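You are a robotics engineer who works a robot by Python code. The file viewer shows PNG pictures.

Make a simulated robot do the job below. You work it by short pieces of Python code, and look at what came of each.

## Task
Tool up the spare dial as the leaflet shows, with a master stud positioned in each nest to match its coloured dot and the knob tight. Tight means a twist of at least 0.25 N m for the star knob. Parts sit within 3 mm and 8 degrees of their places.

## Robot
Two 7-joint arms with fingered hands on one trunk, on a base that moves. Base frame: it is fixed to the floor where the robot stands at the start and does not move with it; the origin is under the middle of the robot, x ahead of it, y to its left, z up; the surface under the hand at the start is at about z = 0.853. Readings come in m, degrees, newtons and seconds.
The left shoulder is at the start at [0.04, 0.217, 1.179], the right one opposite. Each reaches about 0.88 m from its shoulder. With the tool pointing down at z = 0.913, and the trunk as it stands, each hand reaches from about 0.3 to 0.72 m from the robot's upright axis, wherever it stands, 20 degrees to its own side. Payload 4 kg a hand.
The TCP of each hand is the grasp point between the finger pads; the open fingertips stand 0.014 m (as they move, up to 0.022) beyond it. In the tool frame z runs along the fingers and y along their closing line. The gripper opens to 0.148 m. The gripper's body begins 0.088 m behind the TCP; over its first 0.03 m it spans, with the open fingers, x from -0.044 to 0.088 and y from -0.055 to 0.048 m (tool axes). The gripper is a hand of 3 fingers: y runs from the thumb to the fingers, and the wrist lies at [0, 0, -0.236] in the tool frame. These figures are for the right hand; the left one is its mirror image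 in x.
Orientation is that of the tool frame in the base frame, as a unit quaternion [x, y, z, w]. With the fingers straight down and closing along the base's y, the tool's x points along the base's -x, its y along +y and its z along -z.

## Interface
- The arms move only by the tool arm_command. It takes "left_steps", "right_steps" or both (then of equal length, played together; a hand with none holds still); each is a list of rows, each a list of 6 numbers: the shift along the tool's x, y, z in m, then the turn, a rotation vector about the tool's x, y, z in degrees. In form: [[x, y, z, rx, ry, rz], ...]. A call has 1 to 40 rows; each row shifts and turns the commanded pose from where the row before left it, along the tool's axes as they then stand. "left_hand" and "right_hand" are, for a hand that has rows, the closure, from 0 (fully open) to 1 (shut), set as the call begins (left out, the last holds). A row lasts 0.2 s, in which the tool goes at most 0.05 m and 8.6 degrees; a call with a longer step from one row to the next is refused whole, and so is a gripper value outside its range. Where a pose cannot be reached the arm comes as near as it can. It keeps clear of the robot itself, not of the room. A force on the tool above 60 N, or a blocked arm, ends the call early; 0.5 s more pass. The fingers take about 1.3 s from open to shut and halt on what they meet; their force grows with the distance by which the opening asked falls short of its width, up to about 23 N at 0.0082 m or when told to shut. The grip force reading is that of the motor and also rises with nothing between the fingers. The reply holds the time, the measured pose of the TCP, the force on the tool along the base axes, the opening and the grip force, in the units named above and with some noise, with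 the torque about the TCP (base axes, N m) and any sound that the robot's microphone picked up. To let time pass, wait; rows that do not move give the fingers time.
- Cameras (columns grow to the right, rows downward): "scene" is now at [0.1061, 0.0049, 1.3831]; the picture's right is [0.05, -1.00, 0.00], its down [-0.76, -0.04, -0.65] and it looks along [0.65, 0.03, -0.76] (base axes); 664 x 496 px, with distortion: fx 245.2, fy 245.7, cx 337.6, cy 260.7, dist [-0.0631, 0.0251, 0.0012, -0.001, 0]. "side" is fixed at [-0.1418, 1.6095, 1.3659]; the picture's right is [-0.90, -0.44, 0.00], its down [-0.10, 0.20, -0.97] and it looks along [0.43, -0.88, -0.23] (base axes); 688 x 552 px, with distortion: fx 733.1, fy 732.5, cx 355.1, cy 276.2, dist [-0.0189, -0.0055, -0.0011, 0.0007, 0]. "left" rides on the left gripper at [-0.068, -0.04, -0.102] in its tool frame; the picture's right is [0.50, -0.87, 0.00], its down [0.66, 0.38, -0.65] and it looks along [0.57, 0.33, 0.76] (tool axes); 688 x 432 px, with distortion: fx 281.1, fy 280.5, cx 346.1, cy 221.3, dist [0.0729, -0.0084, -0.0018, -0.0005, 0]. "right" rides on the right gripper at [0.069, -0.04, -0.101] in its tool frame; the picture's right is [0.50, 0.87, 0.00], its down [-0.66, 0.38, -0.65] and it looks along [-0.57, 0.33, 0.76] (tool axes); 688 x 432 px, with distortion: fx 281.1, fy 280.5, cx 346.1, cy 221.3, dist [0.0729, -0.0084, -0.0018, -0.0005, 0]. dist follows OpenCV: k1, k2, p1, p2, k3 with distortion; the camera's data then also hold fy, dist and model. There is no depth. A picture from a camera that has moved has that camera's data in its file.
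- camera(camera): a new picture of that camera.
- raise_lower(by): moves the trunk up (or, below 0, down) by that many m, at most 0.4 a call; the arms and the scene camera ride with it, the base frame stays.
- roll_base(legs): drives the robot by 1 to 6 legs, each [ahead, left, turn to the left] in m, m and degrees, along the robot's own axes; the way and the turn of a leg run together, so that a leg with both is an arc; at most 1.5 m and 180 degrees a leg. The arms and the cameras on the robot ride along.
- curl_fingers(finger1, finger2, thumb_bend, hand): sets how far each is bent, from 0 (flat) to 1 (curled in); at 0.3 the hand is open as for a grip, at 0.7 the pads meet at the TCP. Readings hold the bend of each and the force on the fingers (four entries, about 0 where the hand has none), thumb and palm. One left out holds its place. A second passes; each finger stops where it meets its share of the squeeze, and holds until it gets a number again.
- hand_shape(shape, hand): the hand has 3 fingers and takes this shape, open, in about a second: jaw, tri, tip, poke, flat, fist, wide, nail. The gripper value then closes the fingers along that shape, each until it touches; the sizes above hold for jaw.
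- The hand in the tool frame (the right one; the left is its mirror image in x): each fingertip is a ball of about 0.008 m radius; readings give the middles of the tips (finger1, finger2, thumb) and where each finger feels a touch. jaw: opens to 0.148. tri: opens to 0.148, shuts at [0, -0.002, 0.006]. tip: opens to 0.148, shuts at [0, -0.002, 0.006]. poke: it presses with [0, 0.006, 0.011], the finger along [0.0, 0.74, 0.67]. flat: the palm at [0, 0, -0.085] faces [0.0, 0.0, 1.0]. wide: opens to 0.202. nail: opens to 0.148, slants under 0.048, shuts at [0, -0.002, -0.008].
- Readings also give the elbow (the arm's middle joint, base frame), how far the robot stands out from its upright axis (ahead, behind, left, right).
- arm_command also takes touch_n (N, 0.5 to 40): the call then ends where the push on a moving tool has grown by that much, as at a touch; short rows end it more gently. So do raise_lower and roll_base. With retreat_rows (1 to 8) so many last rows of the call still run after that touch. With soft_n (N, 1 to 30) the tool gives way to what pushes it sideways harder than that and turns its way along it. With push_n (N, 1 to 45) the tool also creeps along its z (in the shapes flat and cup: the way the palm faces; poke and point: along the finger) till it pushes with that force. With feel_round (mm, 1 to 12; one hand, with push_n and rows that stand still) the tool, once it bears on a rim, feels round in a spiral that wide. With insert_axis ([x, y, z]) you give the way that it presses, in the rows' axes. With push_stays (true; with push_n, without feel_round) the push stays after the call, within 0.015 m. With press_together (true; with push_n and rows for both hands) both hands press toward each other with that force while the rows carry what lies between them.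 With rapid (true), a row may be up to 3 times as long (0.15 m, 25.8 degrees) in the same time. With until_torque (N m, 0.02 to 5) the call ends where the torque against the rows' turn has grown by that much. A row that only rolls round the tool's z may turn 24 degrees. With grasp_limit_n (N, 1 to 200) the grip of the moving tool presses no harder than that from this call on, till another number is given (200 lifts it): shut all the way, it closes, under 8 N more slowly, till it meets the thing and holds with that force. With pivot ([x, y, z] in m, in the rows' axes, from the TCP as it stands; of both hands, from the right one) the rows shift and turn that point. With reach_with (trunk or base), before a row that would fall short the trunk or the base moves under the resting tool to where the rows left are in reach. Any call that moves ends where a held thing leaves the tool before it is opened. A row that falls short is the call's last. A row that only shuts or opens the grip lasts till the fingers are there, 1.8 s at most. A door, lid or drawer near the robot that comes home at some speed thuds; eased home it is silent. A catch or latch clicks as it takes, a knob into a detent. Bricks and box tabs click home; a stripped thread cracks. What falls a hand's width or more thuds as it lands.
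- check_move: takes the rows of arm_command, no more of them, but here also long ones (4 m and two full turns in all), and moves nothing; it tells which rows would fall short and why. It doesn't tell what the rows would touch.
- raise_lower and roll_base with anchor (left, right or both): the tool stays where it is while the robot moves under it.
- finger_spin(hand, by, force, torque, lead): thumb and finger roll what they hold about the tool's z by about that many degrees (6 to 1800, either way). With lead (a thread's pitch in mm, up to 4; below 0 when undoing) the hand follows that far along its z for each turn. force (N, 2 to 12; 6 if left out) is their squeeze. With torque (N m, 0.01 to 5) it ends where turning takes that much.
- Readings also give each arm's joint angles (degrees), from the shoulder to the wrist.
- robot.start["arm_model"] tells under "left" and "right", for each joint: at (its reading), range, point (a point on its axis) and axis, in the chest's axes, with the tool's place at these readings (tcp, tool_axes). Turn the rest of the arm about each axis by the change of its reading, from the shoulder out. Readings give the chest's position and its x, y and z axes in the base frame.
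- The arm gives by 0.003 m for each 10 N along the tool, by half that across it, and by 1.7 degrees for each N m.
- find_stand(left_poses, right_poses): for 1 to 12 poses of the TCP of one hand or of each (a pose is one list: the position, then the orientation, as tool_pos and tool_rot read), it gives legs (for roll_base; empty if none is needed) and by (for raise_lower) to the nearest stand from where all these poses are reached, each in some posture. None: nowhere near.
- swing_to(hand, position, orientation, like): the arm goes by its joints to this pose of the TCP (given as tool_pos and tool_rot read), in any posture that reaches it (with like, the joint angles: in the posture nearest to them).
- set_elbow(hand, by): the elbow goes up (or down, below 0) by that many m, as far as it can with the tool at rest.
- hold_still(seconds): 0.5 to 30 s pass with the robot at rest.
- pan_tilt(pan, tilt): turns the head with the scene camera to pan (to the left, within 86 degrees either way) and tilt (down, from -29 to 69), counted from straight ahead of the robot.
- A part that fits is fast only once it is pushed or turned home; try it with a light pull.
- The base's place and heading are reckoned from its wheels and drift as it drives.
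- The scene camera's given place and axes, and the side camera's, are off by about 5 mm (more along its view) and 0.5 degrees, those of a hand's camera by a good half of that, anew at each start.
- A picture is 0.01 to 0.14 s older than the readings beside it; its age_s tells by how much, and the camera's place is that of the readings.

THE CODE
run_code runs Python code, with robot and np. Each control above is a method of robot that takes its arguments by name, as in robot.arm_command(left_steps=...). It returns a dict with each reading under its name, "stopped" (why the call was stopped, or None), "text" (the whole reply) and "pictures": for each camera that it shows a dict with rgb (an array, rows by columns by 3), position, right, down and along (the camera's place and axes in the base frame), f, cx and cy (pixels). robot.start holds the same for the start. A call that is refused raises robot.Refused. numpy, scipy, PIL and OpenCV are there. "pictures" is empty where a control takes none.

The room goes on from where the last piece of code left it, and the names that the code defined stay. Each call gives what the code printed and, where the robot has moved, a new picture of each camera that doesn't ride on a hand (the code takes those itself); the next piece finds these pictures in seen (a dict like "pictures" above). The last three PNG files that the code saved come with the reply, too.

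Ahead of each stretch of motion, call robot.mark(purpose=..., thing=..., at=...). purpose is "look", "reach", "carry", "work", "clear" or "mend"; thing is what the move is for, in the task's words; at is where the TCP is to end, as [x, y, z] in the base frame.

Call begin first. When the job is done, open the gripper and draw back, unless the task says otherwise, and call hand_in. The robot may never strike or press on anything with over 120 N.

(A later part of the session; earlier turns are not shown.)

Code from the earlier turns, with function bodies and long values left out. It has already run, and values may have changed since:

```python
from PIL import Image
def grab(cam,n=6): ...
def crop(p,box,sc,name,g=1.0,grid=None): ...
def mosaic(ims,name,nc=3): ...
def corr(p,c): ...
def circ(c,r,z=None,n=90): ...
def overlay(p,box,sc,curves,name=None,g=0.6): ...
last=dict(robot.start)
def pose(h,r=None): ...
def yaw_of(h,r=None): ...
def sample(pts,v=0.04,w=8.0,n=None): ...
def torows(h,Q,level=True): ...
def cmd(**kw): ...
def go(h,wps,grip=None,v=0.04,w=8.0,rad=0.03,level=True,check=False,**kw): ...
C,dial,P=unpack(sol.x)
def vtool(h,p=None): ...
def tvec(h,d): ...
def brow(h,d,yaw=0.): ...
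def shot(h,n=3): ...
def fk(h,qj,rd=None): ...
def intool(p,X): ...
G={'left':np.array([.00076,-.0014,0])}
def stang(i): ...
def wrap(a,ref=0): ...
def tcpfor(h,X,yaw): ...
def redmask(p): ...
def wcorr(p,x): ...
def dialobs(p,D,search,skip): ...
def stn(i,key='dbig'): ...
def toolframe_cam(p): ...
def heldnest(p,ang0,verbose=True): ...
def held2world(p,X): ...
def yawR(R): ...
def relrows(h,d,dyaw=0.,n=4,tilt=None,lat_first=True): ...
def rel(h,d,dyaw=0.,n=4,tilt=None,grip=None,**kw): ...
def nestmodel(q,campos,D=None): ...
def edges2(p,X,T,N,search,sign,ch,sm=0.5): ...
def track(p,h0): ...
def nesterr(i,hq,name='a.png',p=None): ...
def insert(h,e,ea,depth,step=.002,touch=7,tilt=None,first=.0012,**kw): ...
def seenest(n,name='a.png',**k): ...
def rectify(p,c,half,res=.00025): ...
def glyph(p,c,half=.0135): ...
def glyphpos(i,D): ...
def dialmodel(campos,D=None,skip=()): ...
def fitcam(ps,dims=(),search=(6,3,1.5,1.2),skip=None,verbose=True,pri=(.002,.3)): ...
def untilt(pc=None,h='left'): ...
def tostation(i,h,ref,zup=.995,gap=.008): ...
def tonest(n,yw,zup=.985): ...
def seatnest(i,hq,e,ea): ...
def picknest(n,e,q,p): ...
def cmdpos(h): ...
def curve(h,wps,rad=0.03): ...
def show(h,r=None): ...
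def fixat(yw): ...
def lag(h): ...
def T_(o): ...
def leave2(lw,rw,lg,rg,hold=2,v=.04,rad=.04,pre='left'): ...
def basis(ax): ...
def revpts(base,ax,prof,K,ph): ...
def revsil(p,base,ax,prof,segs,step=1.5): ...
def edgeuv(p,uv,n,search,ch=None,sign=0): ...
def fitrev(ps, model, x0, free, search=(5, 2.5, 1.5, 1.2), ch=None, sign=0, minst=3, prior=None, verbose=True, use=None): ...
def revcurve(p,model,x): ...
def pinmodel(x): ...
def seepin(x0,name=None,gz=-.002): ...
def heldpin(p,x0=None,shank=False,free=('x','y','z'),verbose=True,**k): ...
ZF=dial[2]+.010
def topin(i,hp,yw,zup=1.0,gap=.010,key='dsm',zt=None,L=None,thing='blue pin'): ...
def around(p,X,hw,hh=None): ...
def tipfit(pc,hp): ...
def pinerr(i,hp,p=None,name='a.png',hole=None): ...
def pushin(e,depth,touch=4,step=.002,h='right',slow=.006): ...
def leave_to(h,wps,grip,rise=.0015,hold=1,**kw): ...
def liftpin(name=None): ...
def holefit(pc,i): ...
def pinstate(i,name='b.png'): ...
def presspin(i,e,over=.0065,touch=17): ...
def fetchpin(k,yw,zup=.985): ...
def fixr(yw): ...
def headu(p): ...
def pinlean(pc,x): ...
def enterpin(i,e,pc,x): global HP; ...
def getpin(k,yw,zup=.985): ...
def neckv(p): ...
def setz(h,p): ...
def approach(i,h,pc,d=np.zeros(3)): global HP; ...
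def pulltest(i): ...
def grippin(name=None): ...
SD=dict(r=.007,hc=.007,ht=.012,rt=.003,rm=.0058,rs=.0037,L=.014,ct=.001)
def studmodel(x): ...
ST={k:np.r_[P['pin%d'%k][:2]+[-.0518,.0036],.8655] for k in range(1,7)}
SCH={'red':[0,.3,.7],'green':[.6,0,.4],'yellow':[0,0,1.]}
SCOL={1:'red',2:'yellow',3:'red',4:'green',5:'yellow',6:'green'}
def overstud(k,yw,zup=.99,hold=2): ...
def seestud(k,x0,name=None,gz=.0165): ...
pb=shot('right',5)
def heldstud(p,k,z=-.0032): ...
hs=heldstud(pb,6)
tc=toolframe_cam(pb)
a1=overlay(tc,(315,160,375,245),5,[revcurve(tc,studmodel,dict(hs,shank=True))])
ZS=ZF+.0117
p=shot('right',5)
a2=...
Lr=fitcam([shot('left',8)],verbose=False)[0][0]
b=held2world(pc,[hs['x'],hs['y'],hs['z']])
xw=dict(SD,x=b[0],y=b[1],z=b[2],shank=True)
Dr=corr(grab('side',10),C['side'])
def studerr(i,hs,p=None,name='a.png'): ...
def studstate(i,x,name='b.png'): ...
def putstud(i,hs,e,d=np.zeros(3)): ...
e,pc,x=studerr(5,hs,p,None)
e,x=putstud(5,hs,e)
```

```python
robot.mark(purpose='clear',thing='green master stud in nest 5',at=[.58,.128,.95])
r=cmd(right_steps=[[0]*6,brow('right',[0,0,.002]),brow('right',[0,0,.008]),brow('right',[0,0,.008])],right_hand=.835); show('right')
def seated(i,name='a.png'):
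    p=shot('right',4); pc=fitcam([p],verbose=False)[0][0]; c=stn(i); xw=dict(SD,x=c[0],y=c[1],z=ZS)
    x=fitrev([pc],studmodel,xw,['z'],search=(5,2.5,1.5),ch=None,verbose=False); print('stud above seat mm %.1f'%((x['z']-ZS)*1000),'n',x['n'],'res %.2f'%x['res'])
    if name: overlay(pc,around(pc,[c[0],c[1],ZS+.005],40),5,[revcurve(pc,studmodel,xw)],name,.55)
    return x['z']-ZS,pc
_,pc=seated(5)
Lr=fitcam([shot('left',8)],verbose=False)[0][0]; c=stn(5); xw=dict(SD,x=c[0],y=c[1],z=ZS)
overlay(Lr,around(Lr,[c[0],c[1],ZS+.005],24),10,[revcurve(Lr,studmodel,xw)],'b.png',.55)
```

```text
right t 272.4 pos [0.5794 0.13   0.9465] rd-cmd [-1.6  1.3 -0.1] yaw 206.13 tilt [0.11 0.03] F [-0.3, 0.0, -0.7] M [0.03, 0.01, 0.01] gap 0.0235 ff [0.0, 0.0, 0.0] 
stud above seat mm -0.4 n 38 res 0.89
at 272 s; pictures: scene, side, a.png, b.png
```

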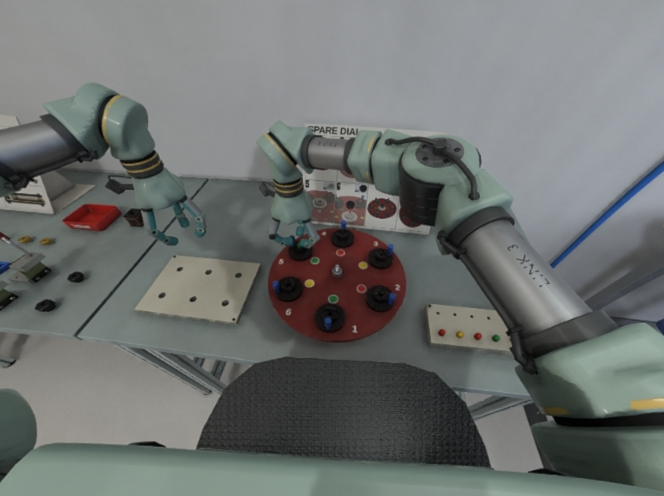

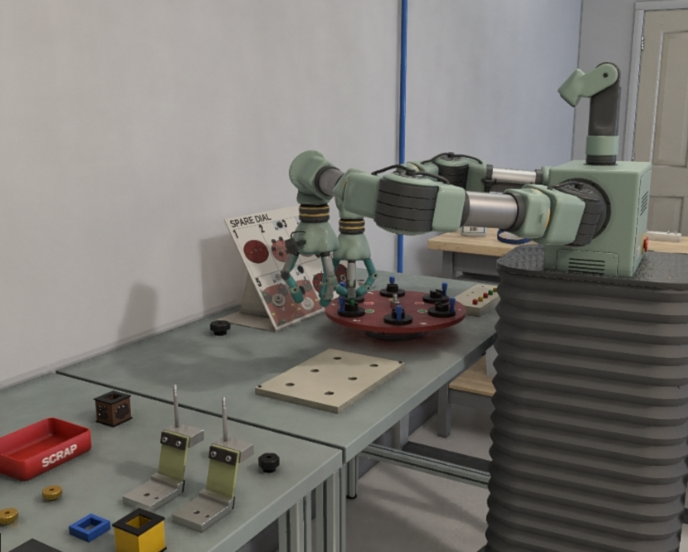

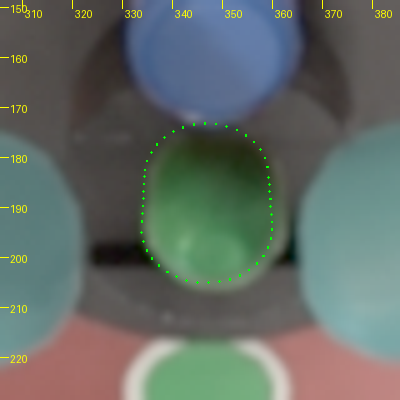

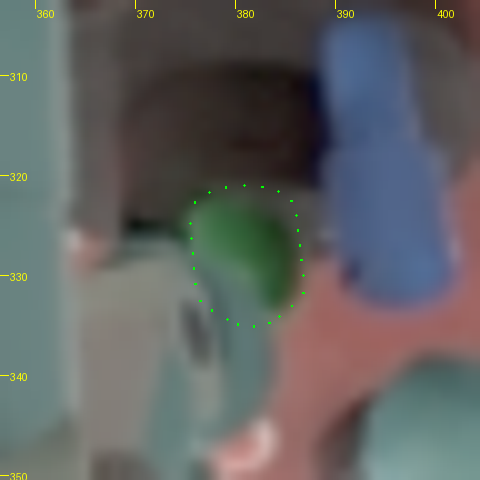

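```python
def getstud(k,yw,zup=.975):
    t=ST[k]+[-.0003,-.0005,0]; p=cmdpos('right'); y0=yaw_of('right')
    robot.mark(purpose='reach',thing=SCOL[k]+' master stud',at=[float(t[0]),float(t[1]),.8655])
    wps=[[p[0],p[1],zup,y0],[t[0],t[1],zup-.015,yw],[t[0],t[1],.897,yw]]
    txt=robot.check_move(right_steps=torows('right',sample(curve('right',wps,.035))))['text'].split('\n')[0]
    if 'every row' not in txt: raise Exception(txt)
    go('right',wps,rad=.035,grip=.835)
    e,x,p=seestud(k,dict(x=ST[k][0],y=ST[k][1]),None,gz=.007)
    ee=e+lag('right')*.8; rel('right',[ee[0],ee[1],.8695-cmdpos('right')[2]],n=4)
    e,x,p=seestud(k,x,None,gz=.007)
    sh=e*.7 if np.linalg.norm(e[:2])>.0012 else e*0
    r=cmd(right_steps=[brow('right',[sh[0],sh[1],0])]+[[0]*6]*4,push_n=3); show('right'); print(r.get('right_touch'))
    r=cmd(right_steps=[[0]*6]*3,push_n=3,right_hand=1.0,grasp_limit_n=7); show('right'); print(r.get('right_touch'))
    if pose('right')[0][2]>.8675: raise Exception('too high')
    robot.mark(purpose='carry',thing=SCOL[k]+' master stud',at=[float(t[0]),float(t[1]),.9])
    r=cmd(right_steps=[brow('right',[0,0,d]) for d in (.005,.008,.008,.008,.006)]); show('right')
    if r['stopped'] or min(r['right_finger forces'][j] for j in (0,1,4))<1.5: raise Exception('lost')
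    return dict(hs)
h_=getstud(5,134.)
topin(6,h_,146.,zup=.992,gap=.016,key='dbig',zt=ZS,L=SD['L'],thing='yellow master stud')
e,pc,x=studerr(6,h_); crop(pc,(300,135,390,245),4,'b.png',.6,10)
```

```text
right t 277.1 pos [ 0.3711 -0.3749  0.8987] rd-cmd [-0.3 -1.1  1.7] yaw 133.59 tilt [-0.05 -0.11] F [-0.3, -0.5, -0.3] M [0.01, 0.0, 0.01] gap 0.0235 ff [0.0, 0.0, 0.1] 
{'x': 0.3741, 'y': -0.3739, 'r': 0.0068} n 36 res 0.15
err mm [  4.42   0.12 -28.31] vt-rd [-1.8  0.9  1.4]
right t 278.4 pos [ 0.3747 -0.3759  0.87  ] rd-cmd [-1.  -1.8  0.7] yaw 133.59 tilt [-0.05 -0.11] F [-0.8, 0.4, -0.3] M [0.0, 0.0, -0.03] gap 0.0235 ff [0.0, 0.1, 0.0] 
{'x': 0.37, 'y': -0.3729, 'r': 0.0073} n 25 res 0.22
err mm [-2.78  2.16  0.4 ] vt-rd [-2.3  0.9  1.4]
right t 279.7 pos [ 0.3732 -0.3751  0.8661] rd-cmd [ 0.9 -0.8  1.1] yaw 133.84 tilt [ 0. -0.] F [-0.8, -0.8, 1.5] M [-0.01, 0.01, 0.02] gap 0.0234 ff [0.9, 0.9, 0.6] 
[[0.014, 0.0095, -0.0001], [-0.0146, 0.0092, -0.0006], [-0.0002, -0.0195, 0.0001]]
right t 280.9 pos [ 0.3738 -0.3729  0.8655] rd-cmd [1.6 1.4 1.1] yaw 133.84 tilt [ 0. -0.] F [0.2, 0.3, 2.1] M [-0.03, -0.04, 0.0] gap 0.0116 ff [6.0, 4.6, 5.7] 
[[0.0082, 0.0037, -0.007], [-0.0064, 0.0033, -0.0078], [0.0013, -0.0081, -0.0083]]
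right t 282.4 pos [ 0.3726 -0.3751  0.9   ] rd-cmd [ 0.4 -0.8  0.6] yaw 133.84 tilt [ 0. -0.] F [-0.8, 0.0, -0.2] M [0.01, -0.02, 0.01] gap 0.0107 ff [5.4, 5.0, 4.7] 
18 every row is in reach 146.0
right t 287.1 pos [0.4634 0.1351 0.9602] rd-cmd [ 3.  -0.8 -0.8] yaw 145.81 tilt [-0.22  0.07] F [0.4, 0.7, -0.2] M [0.01, -0.01, -0.02] gap 0.0103 ff [6.3, 4.8, 4.1] 
cam fix mm [ 1.8 -2.   0.6] deg [ 0.35  0.18 -0.25] rim:0.18 dot1:0.09 dot2:0.19 dot6:0.08
{'x': -0.0002, 'y': 0.0009} n 18 res 0.05
err mm [ -3.04   1.28 -15.61] fix [-1.5  0.3  2.4]
at 287 s; pictures: scene, side, a.png, b.png
```

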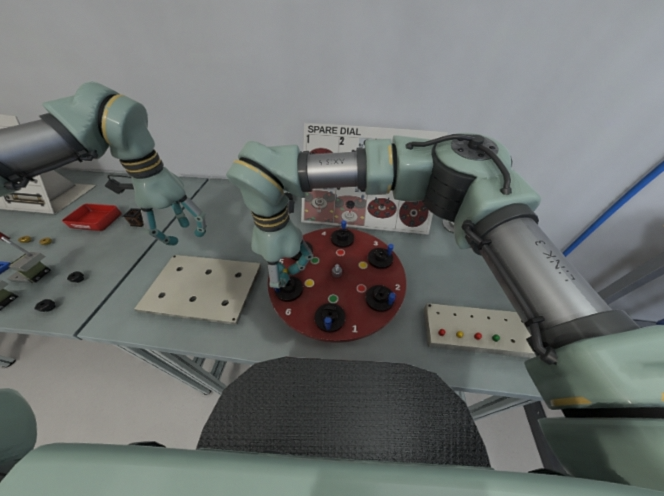

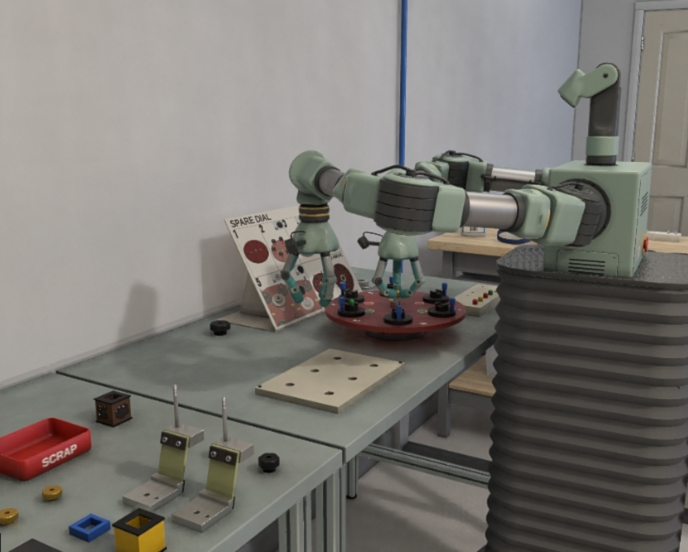

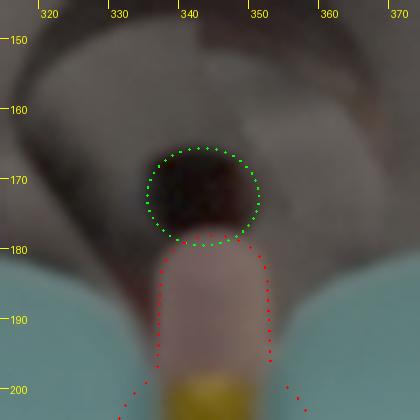

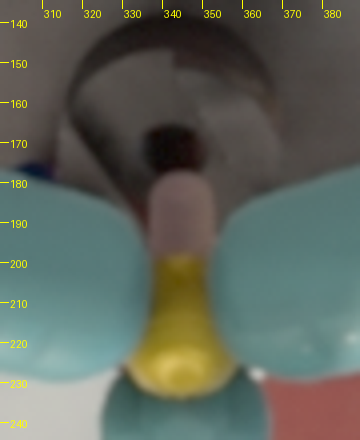

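```python
def letgo(i):
    robot.mark(purpose='clear',thing='master stud in nest %d'%i,at=[float(v) for v in np.r_[stn(i)[:2],.947]])
    cmd(right_steps=[[0]*6,brow('right',[0,0,.002]),brow('right',[0,0,.008]),brow('right',[0,0,.008])],right_hand=.835); show('right')
    return seated(i,'c.png')
e,x=putstud(6,h_,e)
if e[2]>-.0065: _,pc=letgo(6)
```

```text
right t 288.2 pos [0.4607 0.1368 0.9501] rd-cmd [1.2 0.2 1.1] yaw 145.81 tilt [-0.22  0.07] F [0.2, 0.3, 0.6] M [-0.01, 0.0, 0.0] gap 0.0103 ff [6.4, 4.8, 4.1] 
cam fix mm [ 1.6 -1.4  0.1] deg [ 0.48  0.06 -0.2 ] rim:0.19 dot1:0.20 dot2:0.07 dot6:0.14
{'x': -0.0001, 'y': 0.001} n 18 res 0.07
err mm [-1.2   0.23 -5.57] fix [-0.5 -0.4  2.4]
right t 290.9 pos [0.4598 0.1375 0.9278] rd-cmd [1.2 0.6 1. ] yaw 145.81 tilt [-0.22  0.07] F [-0.6, 0.3, 1.6] M [0.01, -0.01, 0.01] gap 0.0104 ff [8.5, 5.8, 5.1] 
[[0.0071, 0.0058, -0.0064], [-0.0051, 0.0032, -0.0085], [-0.0001, -0.0071, -0.0079]]
to seat mm [-0.2  -0.5  -3.49]
right t 293.0 pos [0.4568 0.1363 0.946 ] rd-cmd [-1.9 -1.   1.2] yaw 145.81 tilt [-0.22  0.07] F [0.2, -0.6, -0.6] M [0.0, -0.05, -0.02] gap 0.0254 ff [0.0, 0.0, 0.1] 
stud above seat mm 0.1 n 29 res 0.75
at 293 s; pictures: scene, side, a.png, b.png, c.png
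```

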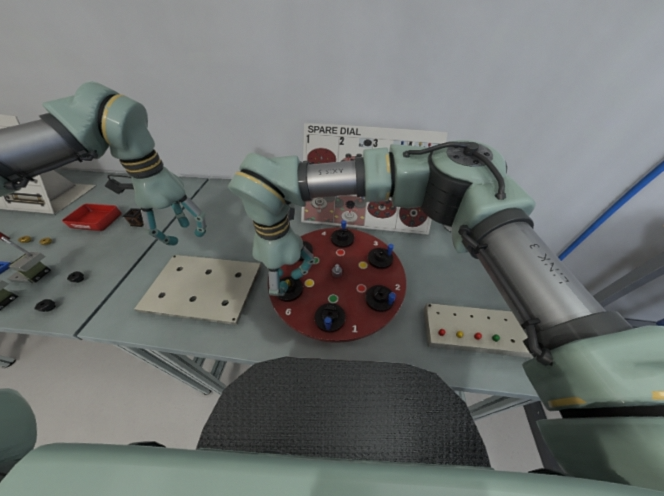

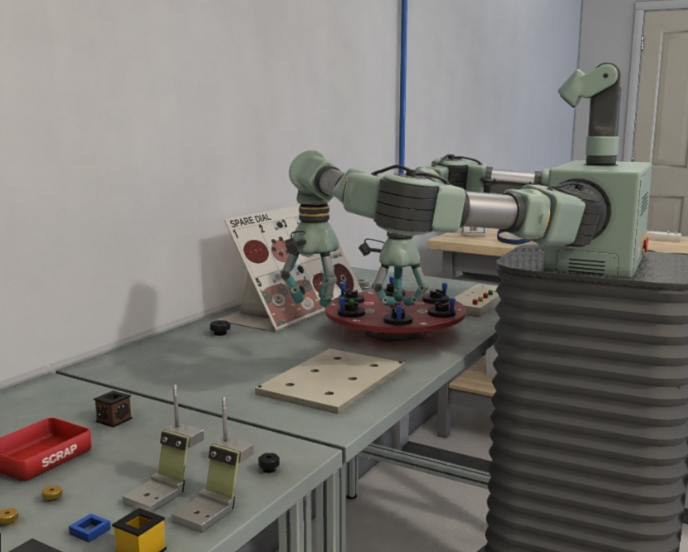

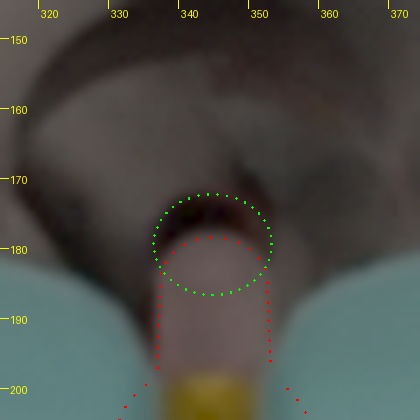

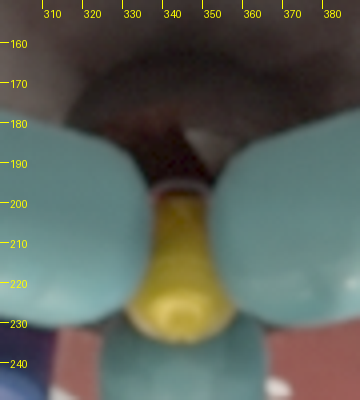

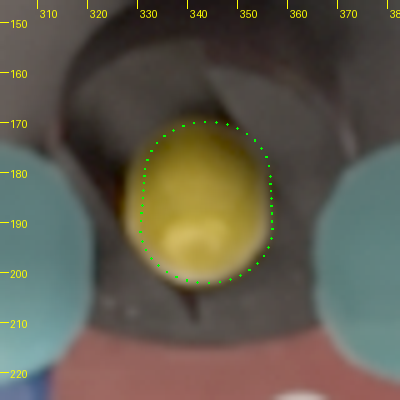

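```python
def seestud(k,x0,name=None,gz=.0165):
    p=shot('right'); yel=SCOL[k]=='yellow'
    x=fitrev([p],studmodel,dict(SD,x=x0['x'],y=x0['y'],z=.8648,**(dict(r=.0074,hc=.008,ht=.012,rm=.006) if yel else {})),['x','y','r'],search=(8,3,1.5,1.2),ch=[-.5,-.5,1] if yel else SCH[SCOL[k]],sign=1)
    t,R=p['vt']; e=np.array([x['x'],x['y'],x['z']+gz])-(t+R@G['right']); print('err mm',(e*1000).round(2),'vt-rd',((t-p['rd'][0])*1000).round(1))
    overlay(p,around(p,[x['x'],x['y'],x['z']+.005],35),4,[revcurve(p,studmodel,x)],'c.png')
    return e,x,p
h_=getstud(4,114.)
topin(1,h_,86.,zup=.992,gap=.016,key='dbig',zt=ZS,L=SD['L'],thing='green master stud')
e,pc,x=studerr(1,h_); crop(pc,(300,135,390,245),4,'b.png',.6,10)
```

```text
right t 297.6 pos [ 0.3786 -0.3356  0.8967] rd-cmd [ 0.6 -0.7 -0.3] yaw 114.08 tilt [ 0.1  -0.06] F [1.0, 0.4, -0.6] M [0.0, -0.03, 0.0] gap 0.0253 ff [0.0, 0.0, 0.1] 
{'x': 0.3764, 'y': -0.3335, 'r': 0.0066} n 48 res 0.19
err mm [ -1.88   0.84 -26.39] vt-rd [-0.6  1.5  1.5]
right t 299.0 pos [ 0.3776 -0.3331  0.8692] rd-cmd [ 1.1  1.2 -0.2] yaw 114.08 tilt [ 0.1  -0.06] F [-0.9, 0.1, 0.0] M [0.0, -0.01, -0.03] gap 0.0253 ff [0.1, 0.1, 0.0] 
{'x': 0.3764, 'y': -0.3342, 'r': 0.0064} n 44 res 0.30
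err mm [-1.17 -0.83  1.35] vt-rd [-0.3 -0.1  1.3]
right t 300.2 pos [ 0.376  -0.3337  0.8656] rd-cmd [-0.2  0.2  1.3] yaw 114.08 tilt [ 0.1  -0.06] F [-0.3, -1.1, 2.3] M [0.03, 0.04, -0.02] gap 0.0254 ff [0.2, 1.4, 0.9] 
[None, [-0.0163, 0.0088, 0.0002], [0.0001, -0.0199, 0.0005]]
right t 301.4 pos [ 0.3772 -0.3331  0.8648] rd-cmd [1.1 1.1 0.5] yaw 114.08 tilt [ 0.1  -0.06] F [-0.1, -0.2, 2.6] M [-0.01, -0.02, 0.02] gap 0.0127 ff [6.1, 4.4, 5.8] 
[[0.0071, 0.0029, -0.0086], [-0.004, 0.0027, -0.009], [-0.0001, -0.0089, -0.0069]]
right t 302.8 pos [ 0.3761 -0.3345  0.8981] rd-cmd [ 0.  -0.5 -1.2] yaw 114.08 tilt [ 0.1  -0.06] F [0.5, 0.3, -0.6] M [-0.01, -0.01, -0.04] gap 0.0118 ff [4.9, 4.2, 5.2] 
14 every row is in reach 86.0
right t 306.9 pos [0.3943 0.0341 0.9604] rd-cmd [ 2.9 -0.4 -1.1] yaw 86.11 tilt [0.01 0.16] F [-0.2, 0.1, 0.5] M [0.02, -0.02, 0.02] gap 0.0118 ff [4.6, 3.3, 5.3] 
cam fix mm [ 0.2 -2.2  0.1] deg [-0.09  0.09 -0.03] rim:0.21 dot1:0.19 dot5:0.20 dot6:0.07 g1:0.84 g5:0.10 g6:0.21
{'x': 0.0006, 'y': 0.0003} n 13 res 0.10
err mm [ -3.17   1.67 -13.7 ] fix [-0.3 -1.5  0.2]
at 307 s; pictures: scene, side, c.png, a.png, b.png
```

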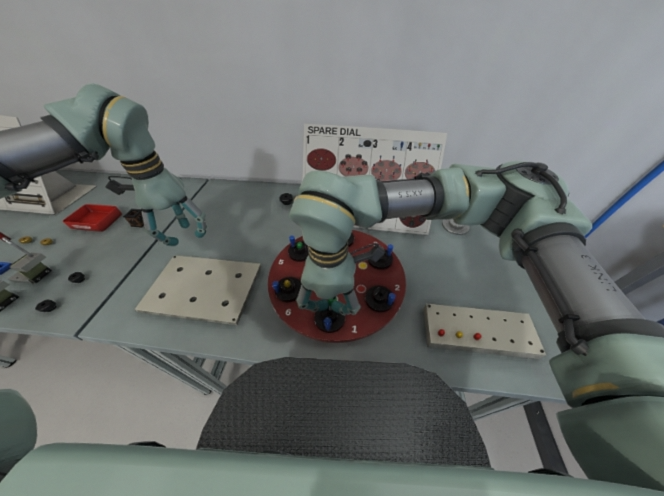

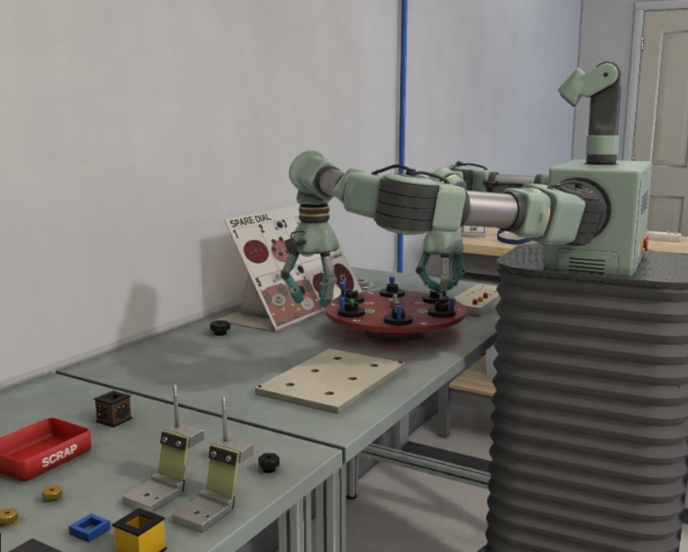

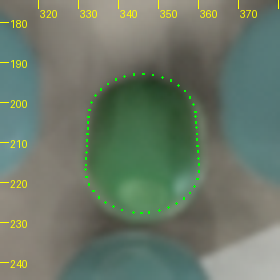

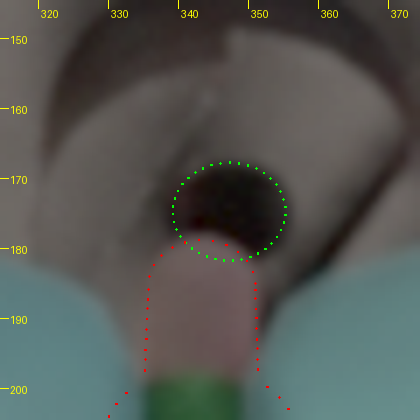

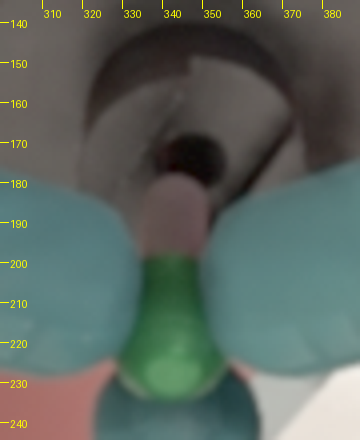

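```python
e,x=putstud(1,h_,e)
if e[2]>-.0065:
    _,pc=letgo(1); mosaic([Image.open(f) for f in ('a.png','b.png','c.png')],'m.png'); import os; [os.remove(f) for f in ('a.png','b.png','c.png')]
```

```text
right t 308.1 pos [0.3914 0.0359 0.9504] rd-cmd [ 1.2  0.2 -0.9] yaw 86.11 tilt [0. 0.] F [-0.8, -0.1, -0.6] M [-0.03, -0.01, -0.01] gap 0.0118 ff [4.6, 3.3, 5.3] 
cam fix mm [-0.4 -1.7  1. ] deg [-0.1   0.08  0.05] rim:0.32 dot1:0.20 dot5:0.20 dot6:0.10 g1:0.93 g5:0.18 g6:0.30
{'x': 0.0007, 'y': 0.0004} n 16 res 0.17
err mm [-0.08 -0.31 -5.49] fix [-0.4 -1.5  2. ]
right t 310.9 pos [0.3901 0.0351 0.9308] rd-cmd [-0.5 -0.7  1.9] yaw 86.11 tilt [0. 0.] F [0.0, 0.1, 0.5] M [-0.01, -0.03, -0.02] gap 0.0118 ff [4.4, 3.2, 5.8] 
[[0.0069, 0.0021, -0.009], [-0.0039, 0.0029, -0.0097], [0.0007, -0.0086, -0.0095]]
to seat mm [ 1.17 -0.12 -5.48]
right t 313.0 pos [0.3892 0.0375 0.9477] rd-cmd [-1.   1.4  0.8] yaw 86.11 tilt [0.01 0.16] F [0.3, 0.1, 0.0] M [0.02, 0.04, 0.0] gap 0.0235 ff [0.1, 0.0, 0.0] 
stud above seat mm 1.3 n 38 res 0.27
cell 420 420
at 313 s; pictures: scene, side, m.png
```

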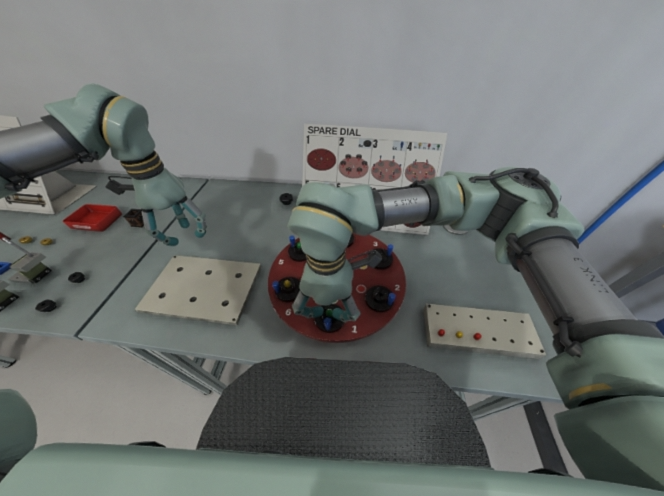

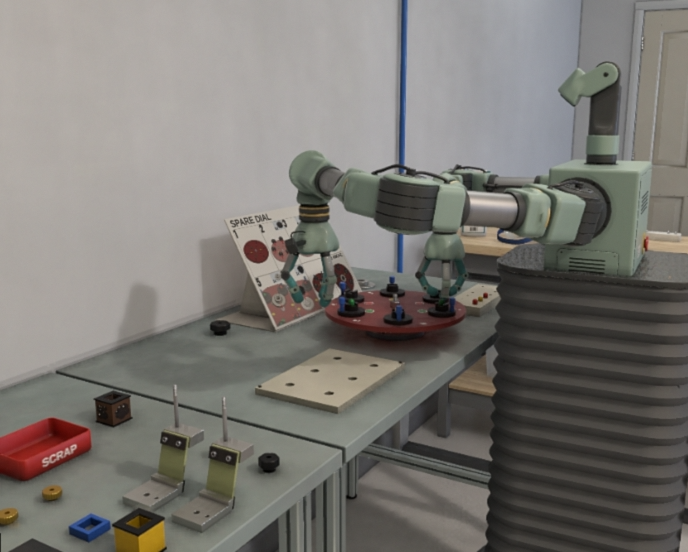

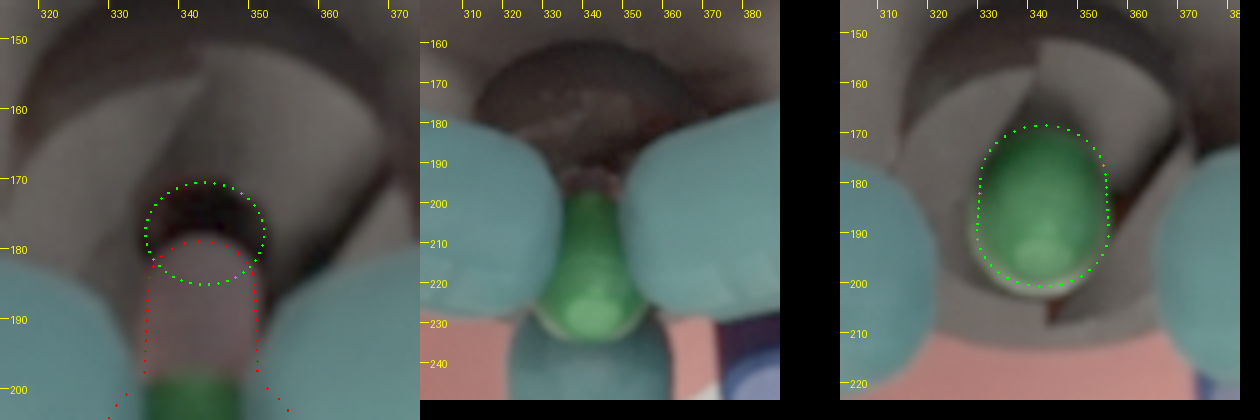

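```python
h_=getstud(3,120.)
topin(4,h_,146.,zup=.992,gap=.016,key='dbig',zt=ZS,L=SD['L'],thing='red master stud')
e,pc,x=studerr(4,h_); crop(pc,(300,135,390,245),4,'b.png',.6,10)
```

```text
right t 316.4 pos [ 0.3778 -0.295   0.8975] rd-cmd [-1.   0.3  0.1] yaw 119.84 tilt [ 0. -0.] F [-0.4, 0.5, -0.2] M [-0.01, -0.05, 0.0] gap 0.0235 ff [0.1, 0.1, 0.1] 
{'x': 0.3795, 'y': -0.2949, 'r': 0.0067} n 47 res 0.17
err mm [  1.6    0.33 -26.48] vt-rd [-0.2 -0.   0.8]
right t 317.6 pos [ 0.3799 -0.2935  0.8695] rd-cmd [ 0.1  1.3 -0.1] yaw 119.84 tilt [ 0. -0.] F [0.1, -0.4, 0.6] M [-0.01, 0.0, 0.01] gap 0.0235 ff [0.0, 0.0, 0.0] 
{'x': 0.3784, 'y': -0.2938, 'r': 0.0065} n 47 res 0.18
err mm [-1.09  0.4   0.7 ] vt-rd [-0.8 -0.6  1.6]
right t 318.8 pos [ 0.3807 -0.2942  0.8664] rd-cmd [1.3 0.1 1.5] yaw 119.84 tilt [0.16 0.04] F [0.2, 0.0, 0.1] M [-0.02, 0.03, 0.0] gap 0.0235 ff [1.1, 0.0, 0.1] 
[[0.0142, 0.0104, 0.0004], None, None]
right t 320.2 pos [ 0.3811 -0.294   0.8653] rd-cmd [1.2 0.5 0.1] yaw 119.84 tilt [ 0. -0.] F [0.0, -0.3, -0.1] M [0.01, 0.01, 0.0] gap 0.0113 ff [5.7, 5.4, 5.1] 
[[0.0067, 0.004, -0.0081], [-0.0075, 0.0027, -0.0096], [0.0009, -0.0073, -0.0091]]
right t 321.8 pos [ 0.3795 -0.2938  0.9004] rd-cmd [-0.4  0.5  0.2] yaw 119.84 tilt [0.16 0.04] F [0.1, -0.6, 0.0] M [0.0, 0.01, 0.03] gap 0.0113 ff [5.1, 5.1, 4.9] 
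15 every row is in reach 146.0
right t 326.0 pos [0.6328 0.0209 0.9605] rd-cmd [-1.3  1.3  0.4] yaw 146.17 tilt [-0.13 -0.44] F [0.4, -0.4, -0.3] M [0.0, -0.03, -0.02] gap 0.0113 ff [5.0, 4.1, 4.9] 
cam fix mm [0.1 0.2 0.3] deg [-0.13 -0.1  -0.06] rim:0.48 dot2:0.30 dot3:0.17 dot5:0.17 dot6:0.13 g1:0.08 g3:0.57 g4:0.38 g6:0.18
{'x': 0.0013, 'y': 0.0008} n 6 res 0.10
err mm [  3.16  -2.64 -16.21] fix [-0.8  0.4  2.7]
at 326 s; pictures: scene, side, c.png, a.png, b.png
```

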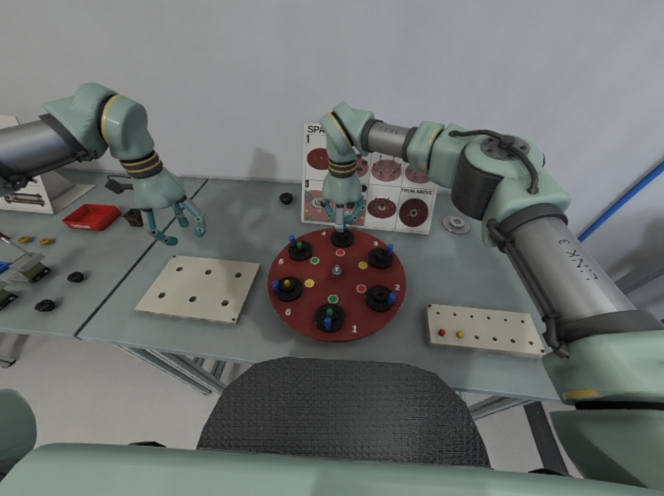

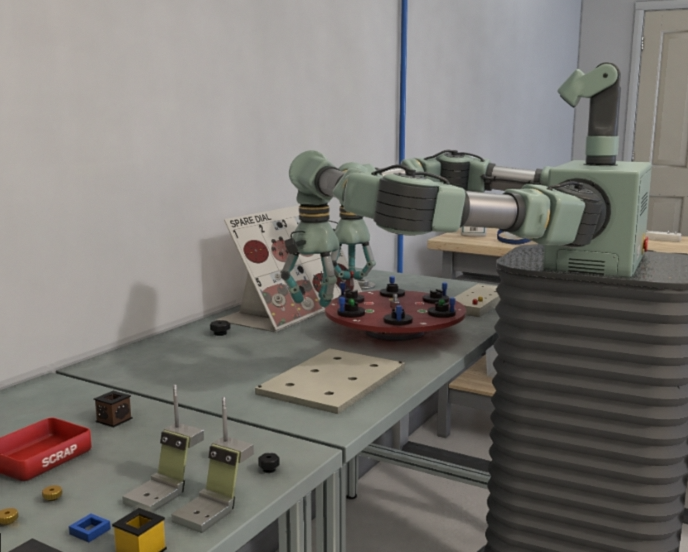

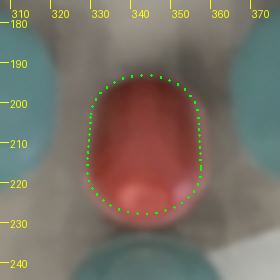

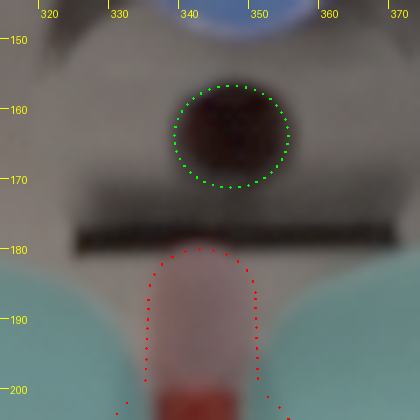

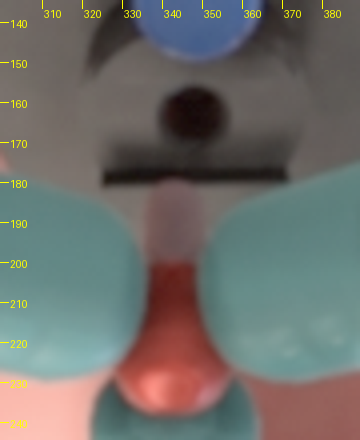

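```python
def pack():
    mosaic([Image.open(f) for f in ('a.png','b.png','c.png')],'m.png'); [os.remove(f) for f in ('a.png','b.png','c.png')]
h_['z']=-.0022
e,pc,x=studerr(4,h_,name=None)
e,x=putstud(4,h_,e)
if e[2]>-.0065: _,pc=letgo(4); pack()
```

```text
cam fix mm [0.  0.2 0.3] deg [-0.13 -0.11 -0.06] rim:0.50 dot2:0.29 dot3:0.17 dot5:0.16 dot6:0.14 g1:0.07 g3:0.57 g4:0.39 g6:0.18
{'x': 0.0007, 'y': 0.0004} n 6 res 0.11
err mm [  2.48  -2.62 -17.25] fix [-0.8  0.4  2.7]
right t 326.9 pos [0.636  0.02   0.9471] rd-cmd [0.4 2.1 0.5] yaw 146.17 tilt [-0.13 -0.44] F [0.5, -0.9, -0.4] M [0.0, -0.01, -0.02] gap 0.0113 ff [5.0, 4.1, 5.1] 
cam fix mm [ 1.9 -0.8  0.9] deg [-0.03  0.   -0.07] rim:0.43 dot2:0.31 dot3:0.18 dot5:0.18 dot6:0.18 g1:0.12 g4:0.24
{'x': 0.0008, 'y': 0.0004} n 12 res 0.07
err mm [-0.5  -0.6  -2.37] fix [-0.9 -0.8  1.2]
right t 329.5 pos [0.6352 0.0179 0.9284] rd-cmd [0.1 0.5 0.5] yaw 146.17 tilt [-0.13 -0.44] F [0.0, 0.0, -0.4] M [0.0, -0.04, -0.03] gap 0.0113 ff [4.9, 4.2, 5.0] 
[[0.0058, 0.0037, -0.0097], [-0.0067, 0.0016, -0.0095], [0.0018, -0.0073, -0.0091]]
to seat mm [-0.38  0.44 -4.74]
right t 331.7 pos [0.6347 0.0184 0.9458] rd-cmd [-0.3  1.5  0.3] yaw 146.17 tilt [-0.13 -0.44] F [0.3, 0.0, -1.0] M [0.0, -0.04, -0.02] gap 0.0236 ff [0.0, 0.0, 0.1] 
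stud above seat mm 0.3 n 41 res 0.57
cell 420 420
at 332 s; pictures: scene, side, m.png
```

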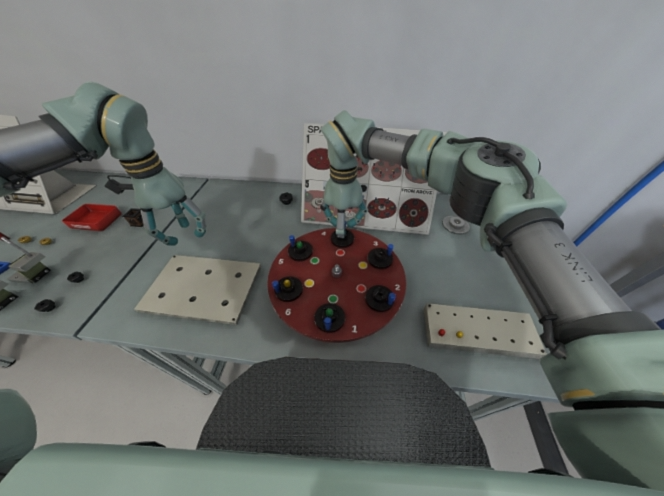

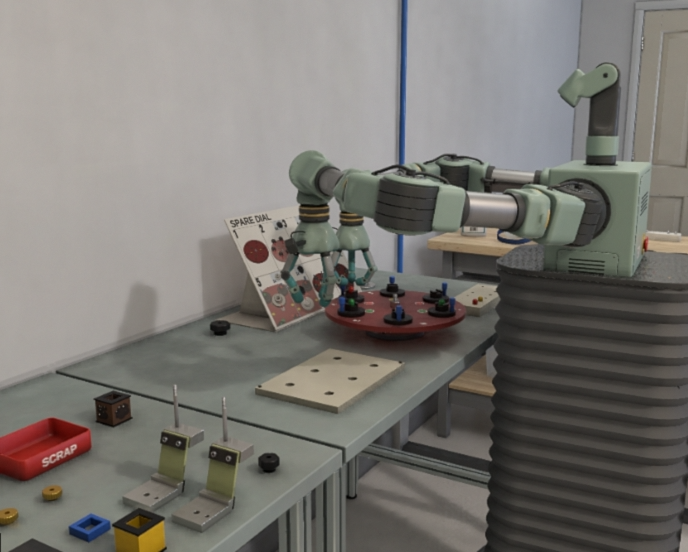

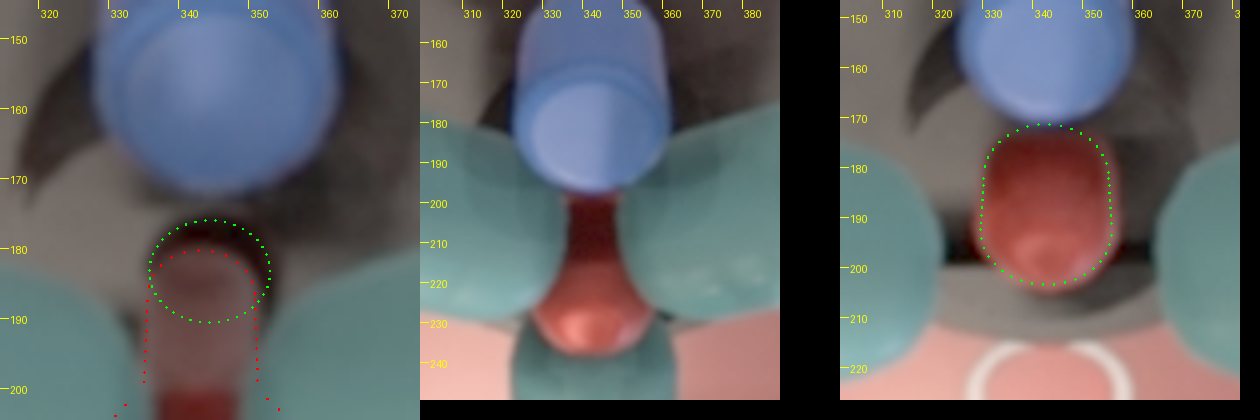

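```python
h_=getstud(2,114.)
topin(3,h_,86.,zup=.992,gap=.016,key='dbig',zt=ZS,L=SD['L'],thing='yellow master stud')
e,pc,x=studerr(3,h_); crop(pc,(300,135,390,245),4,'b.png',.6,10); pack()
```

```text
right t 335.4 pos [ 0.3841 -0.2557  0.8963] rd-cmd [ 2.3 -0.4  0.6] yaw 113.92 tilt [-0.16  0.38] F [-0.6, 0.5, 0.4] M [0.0, -0.02, 0.0] gap 0.0236 ff [0.1, 0.0, 0.0] 
{'x': 0.382, 'y': -0.2537, 'r': 0.0034} n 26 res 0.19
err mm [ -2.09   1.21 -24.69] vt-rd [-0.3  1.   0.2]
right t 336.7 pos [ 0.3825 -0.2547  0.8695] rd-cmd [ 1.4 -0.3  0.2] yaw 113.92 tilt [-0.32  0.35] F [0.2, -0.4, -1.0] M [0.0, -0.05, 0.0] gap 0.0236 ff [0.0, 0.0, 0.1] 
{'x': 0.3807, 'y': -0.2534, 'r': 0.0071} n 42 res 0.24
err mm [-0.57 -0.56  1.04] vt-rd [-1.5  2.1  1.3]
right t 338.0 pos [ 0.3823 -0.2535  0.8648] rd-cmd [0.8 0.6 0.6] yaw 113.92 tilt [-0.16  0.38] F [0.4, -0.3, 1.9] M [-0.02, -0.01, -0.02] gap 0.0239 ff [1.2, 0.1, 0.5] 
[[0.0173, 0.0091, -0.0018], None, [0.0001, -0.0199, -0.0011]]
right t 339.2 pos [ 0.3826 -0.2533  0.8644] rd-cmd [ 0.7  1.  -0.4] yaw 113.92 tilt [-0.16  0.38] F [-0.3, 0.0, 1.8] M [-0.01, -0.05, -0.04] gap 0.0111 ff [6.0, 5.0, 6.2] 
[[0.0081, 0.0039, -0.0086], [-0.0047, 0.0042, -0.0077], [-0.0001, -0.0082, -0.0068]]
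right t 340.7 pos [ 0.3828 -0.2536  0.8987] rd-cmd [ 1.1  0.4 -1.3] yaw 113.92 tilt [-0.16  0.38] F [-0.1, -0.1, 0.5] M [0.0, 0.04, -0.01] gap 0.0115 ff [5.3, 4.5, 5.2] 
11 every row is in reach 86.0
right t 343.7 pos [ 0.5671 -0.0799  0.9604] rd-cmd [ 0.3  2.7 -1.2] yaw 86.11 tilt [ 0.23 -0.41] F [0.1, 0.0, -0.6] M [-0.04, -0.01, 0.04] gap 0.0115 ff [5.2, 4.6, 5.1] 
cam fix mm [ 0.4 -0.5  0.1] deg [-0.13  0.03  0.15] rim:0.29 dot1:0.20 dot2:0.07 dot4:0.30 dot5:0.17 g2:0.10 g3:0.66 g5:0.09 g6:0.12
{'x': -0.0, 'y': 0.0011} n 17 res 0.08
err mm [ -0.37  -2.87 -14.71] fix [0.1 0.3 1.3]
cell 420 440
at 344 s; pictures: scene, side, m.png
```

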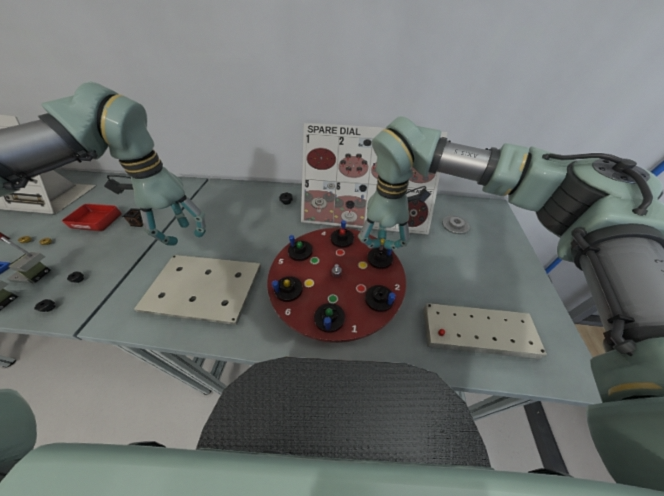

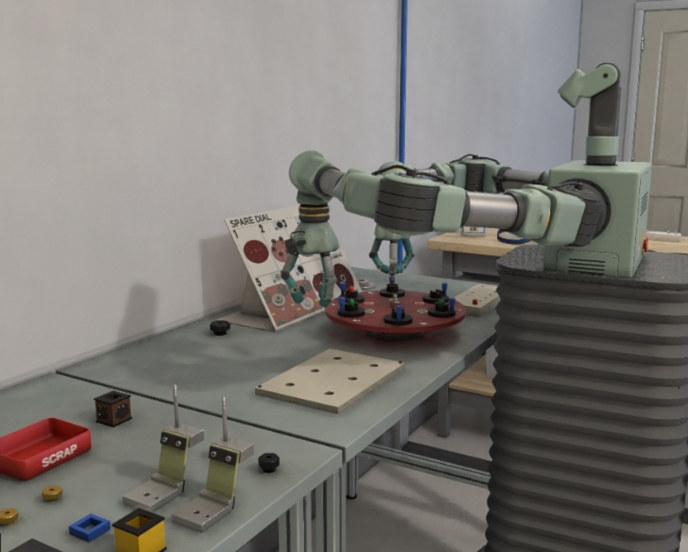

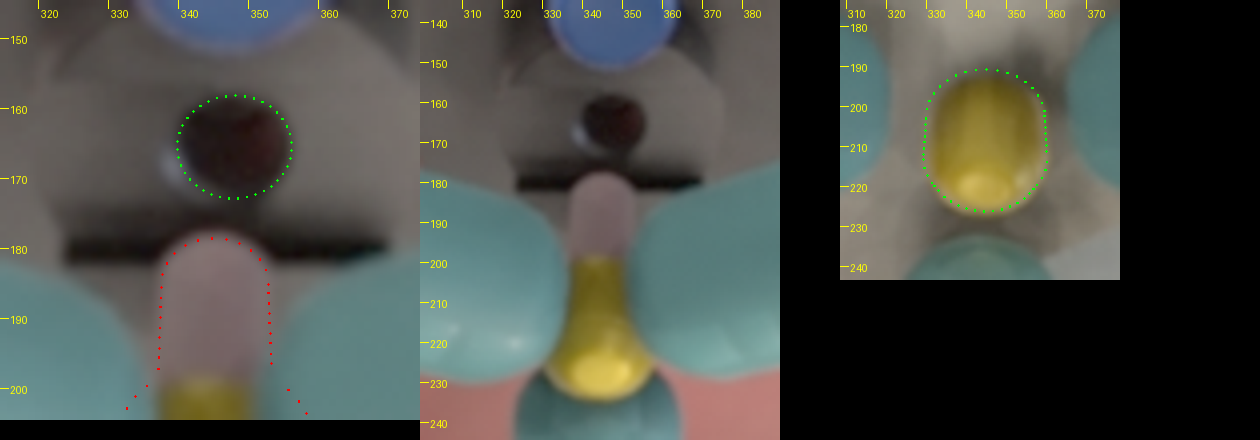

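```python
e,x=putstud(3,h_,e)
if e[2]>-.0065: _,pc=letgo(3); pack()
```

```text
right t 344.6 pos [ 0.5691 -0.0824  0.9503] rd-cmd [ 2.5  1.2 -0.2] yaw 86.11 tilt [ 0.39 -0.42] F [0.5, 0.3, -0.8] M [0.0, -0.03, 0.01] gap 0.0115 ff [5.2, 4.6, 5.2] 
cam fix mm [-0.6 -1.8  0.7] deg [-0.06 -0.13 -0.06] rim:0.21 dot1:0.16 dot2:0.18 dot4:0.17 dot5:0.25 g3:0.08 g6:0.02
{'x': 0.0001, 'y': 0.0011} n 14 res 0.07
err mm [-0.86  0.32 -4.89] fix [-1.5 -0.4  1.5]
right t 347.6 pos [ 0.5653 -0.0824  0.9305] rd-cmd [-0.8  1.1  1.8] yaw 86.11 tilt [ 0.39 -0.42] F [-0.4, 1.1, -0.2] M [0.01, -0.04, 0.0] gap 0.0114 ff [4.7, 4.5, 5.8] 
[[0.0069, 0.0031, -0.0088], [-0.0047, 0.003, -0.0095], [0.0001, -0.0068, -0.0089]]
to seat mm [ 1.71  0.3  -6.19]
right t 349.8 pos [ 0.5678 -0.0823  0.9478] rd-cmd [1.6 1.4 0.9] yaw 86.03 tilt [ 0.23 -0.25] F [0.2, -0.8, 0.1] M [-0.01, 0.04, 0.03] gap 0.0244 ff [0.0, 0.0, 0.1] 
stud above seat mm -0.6 n 46 res 0.37
cell 420 420
at 350 s; pictures: scene, side, m.png
```

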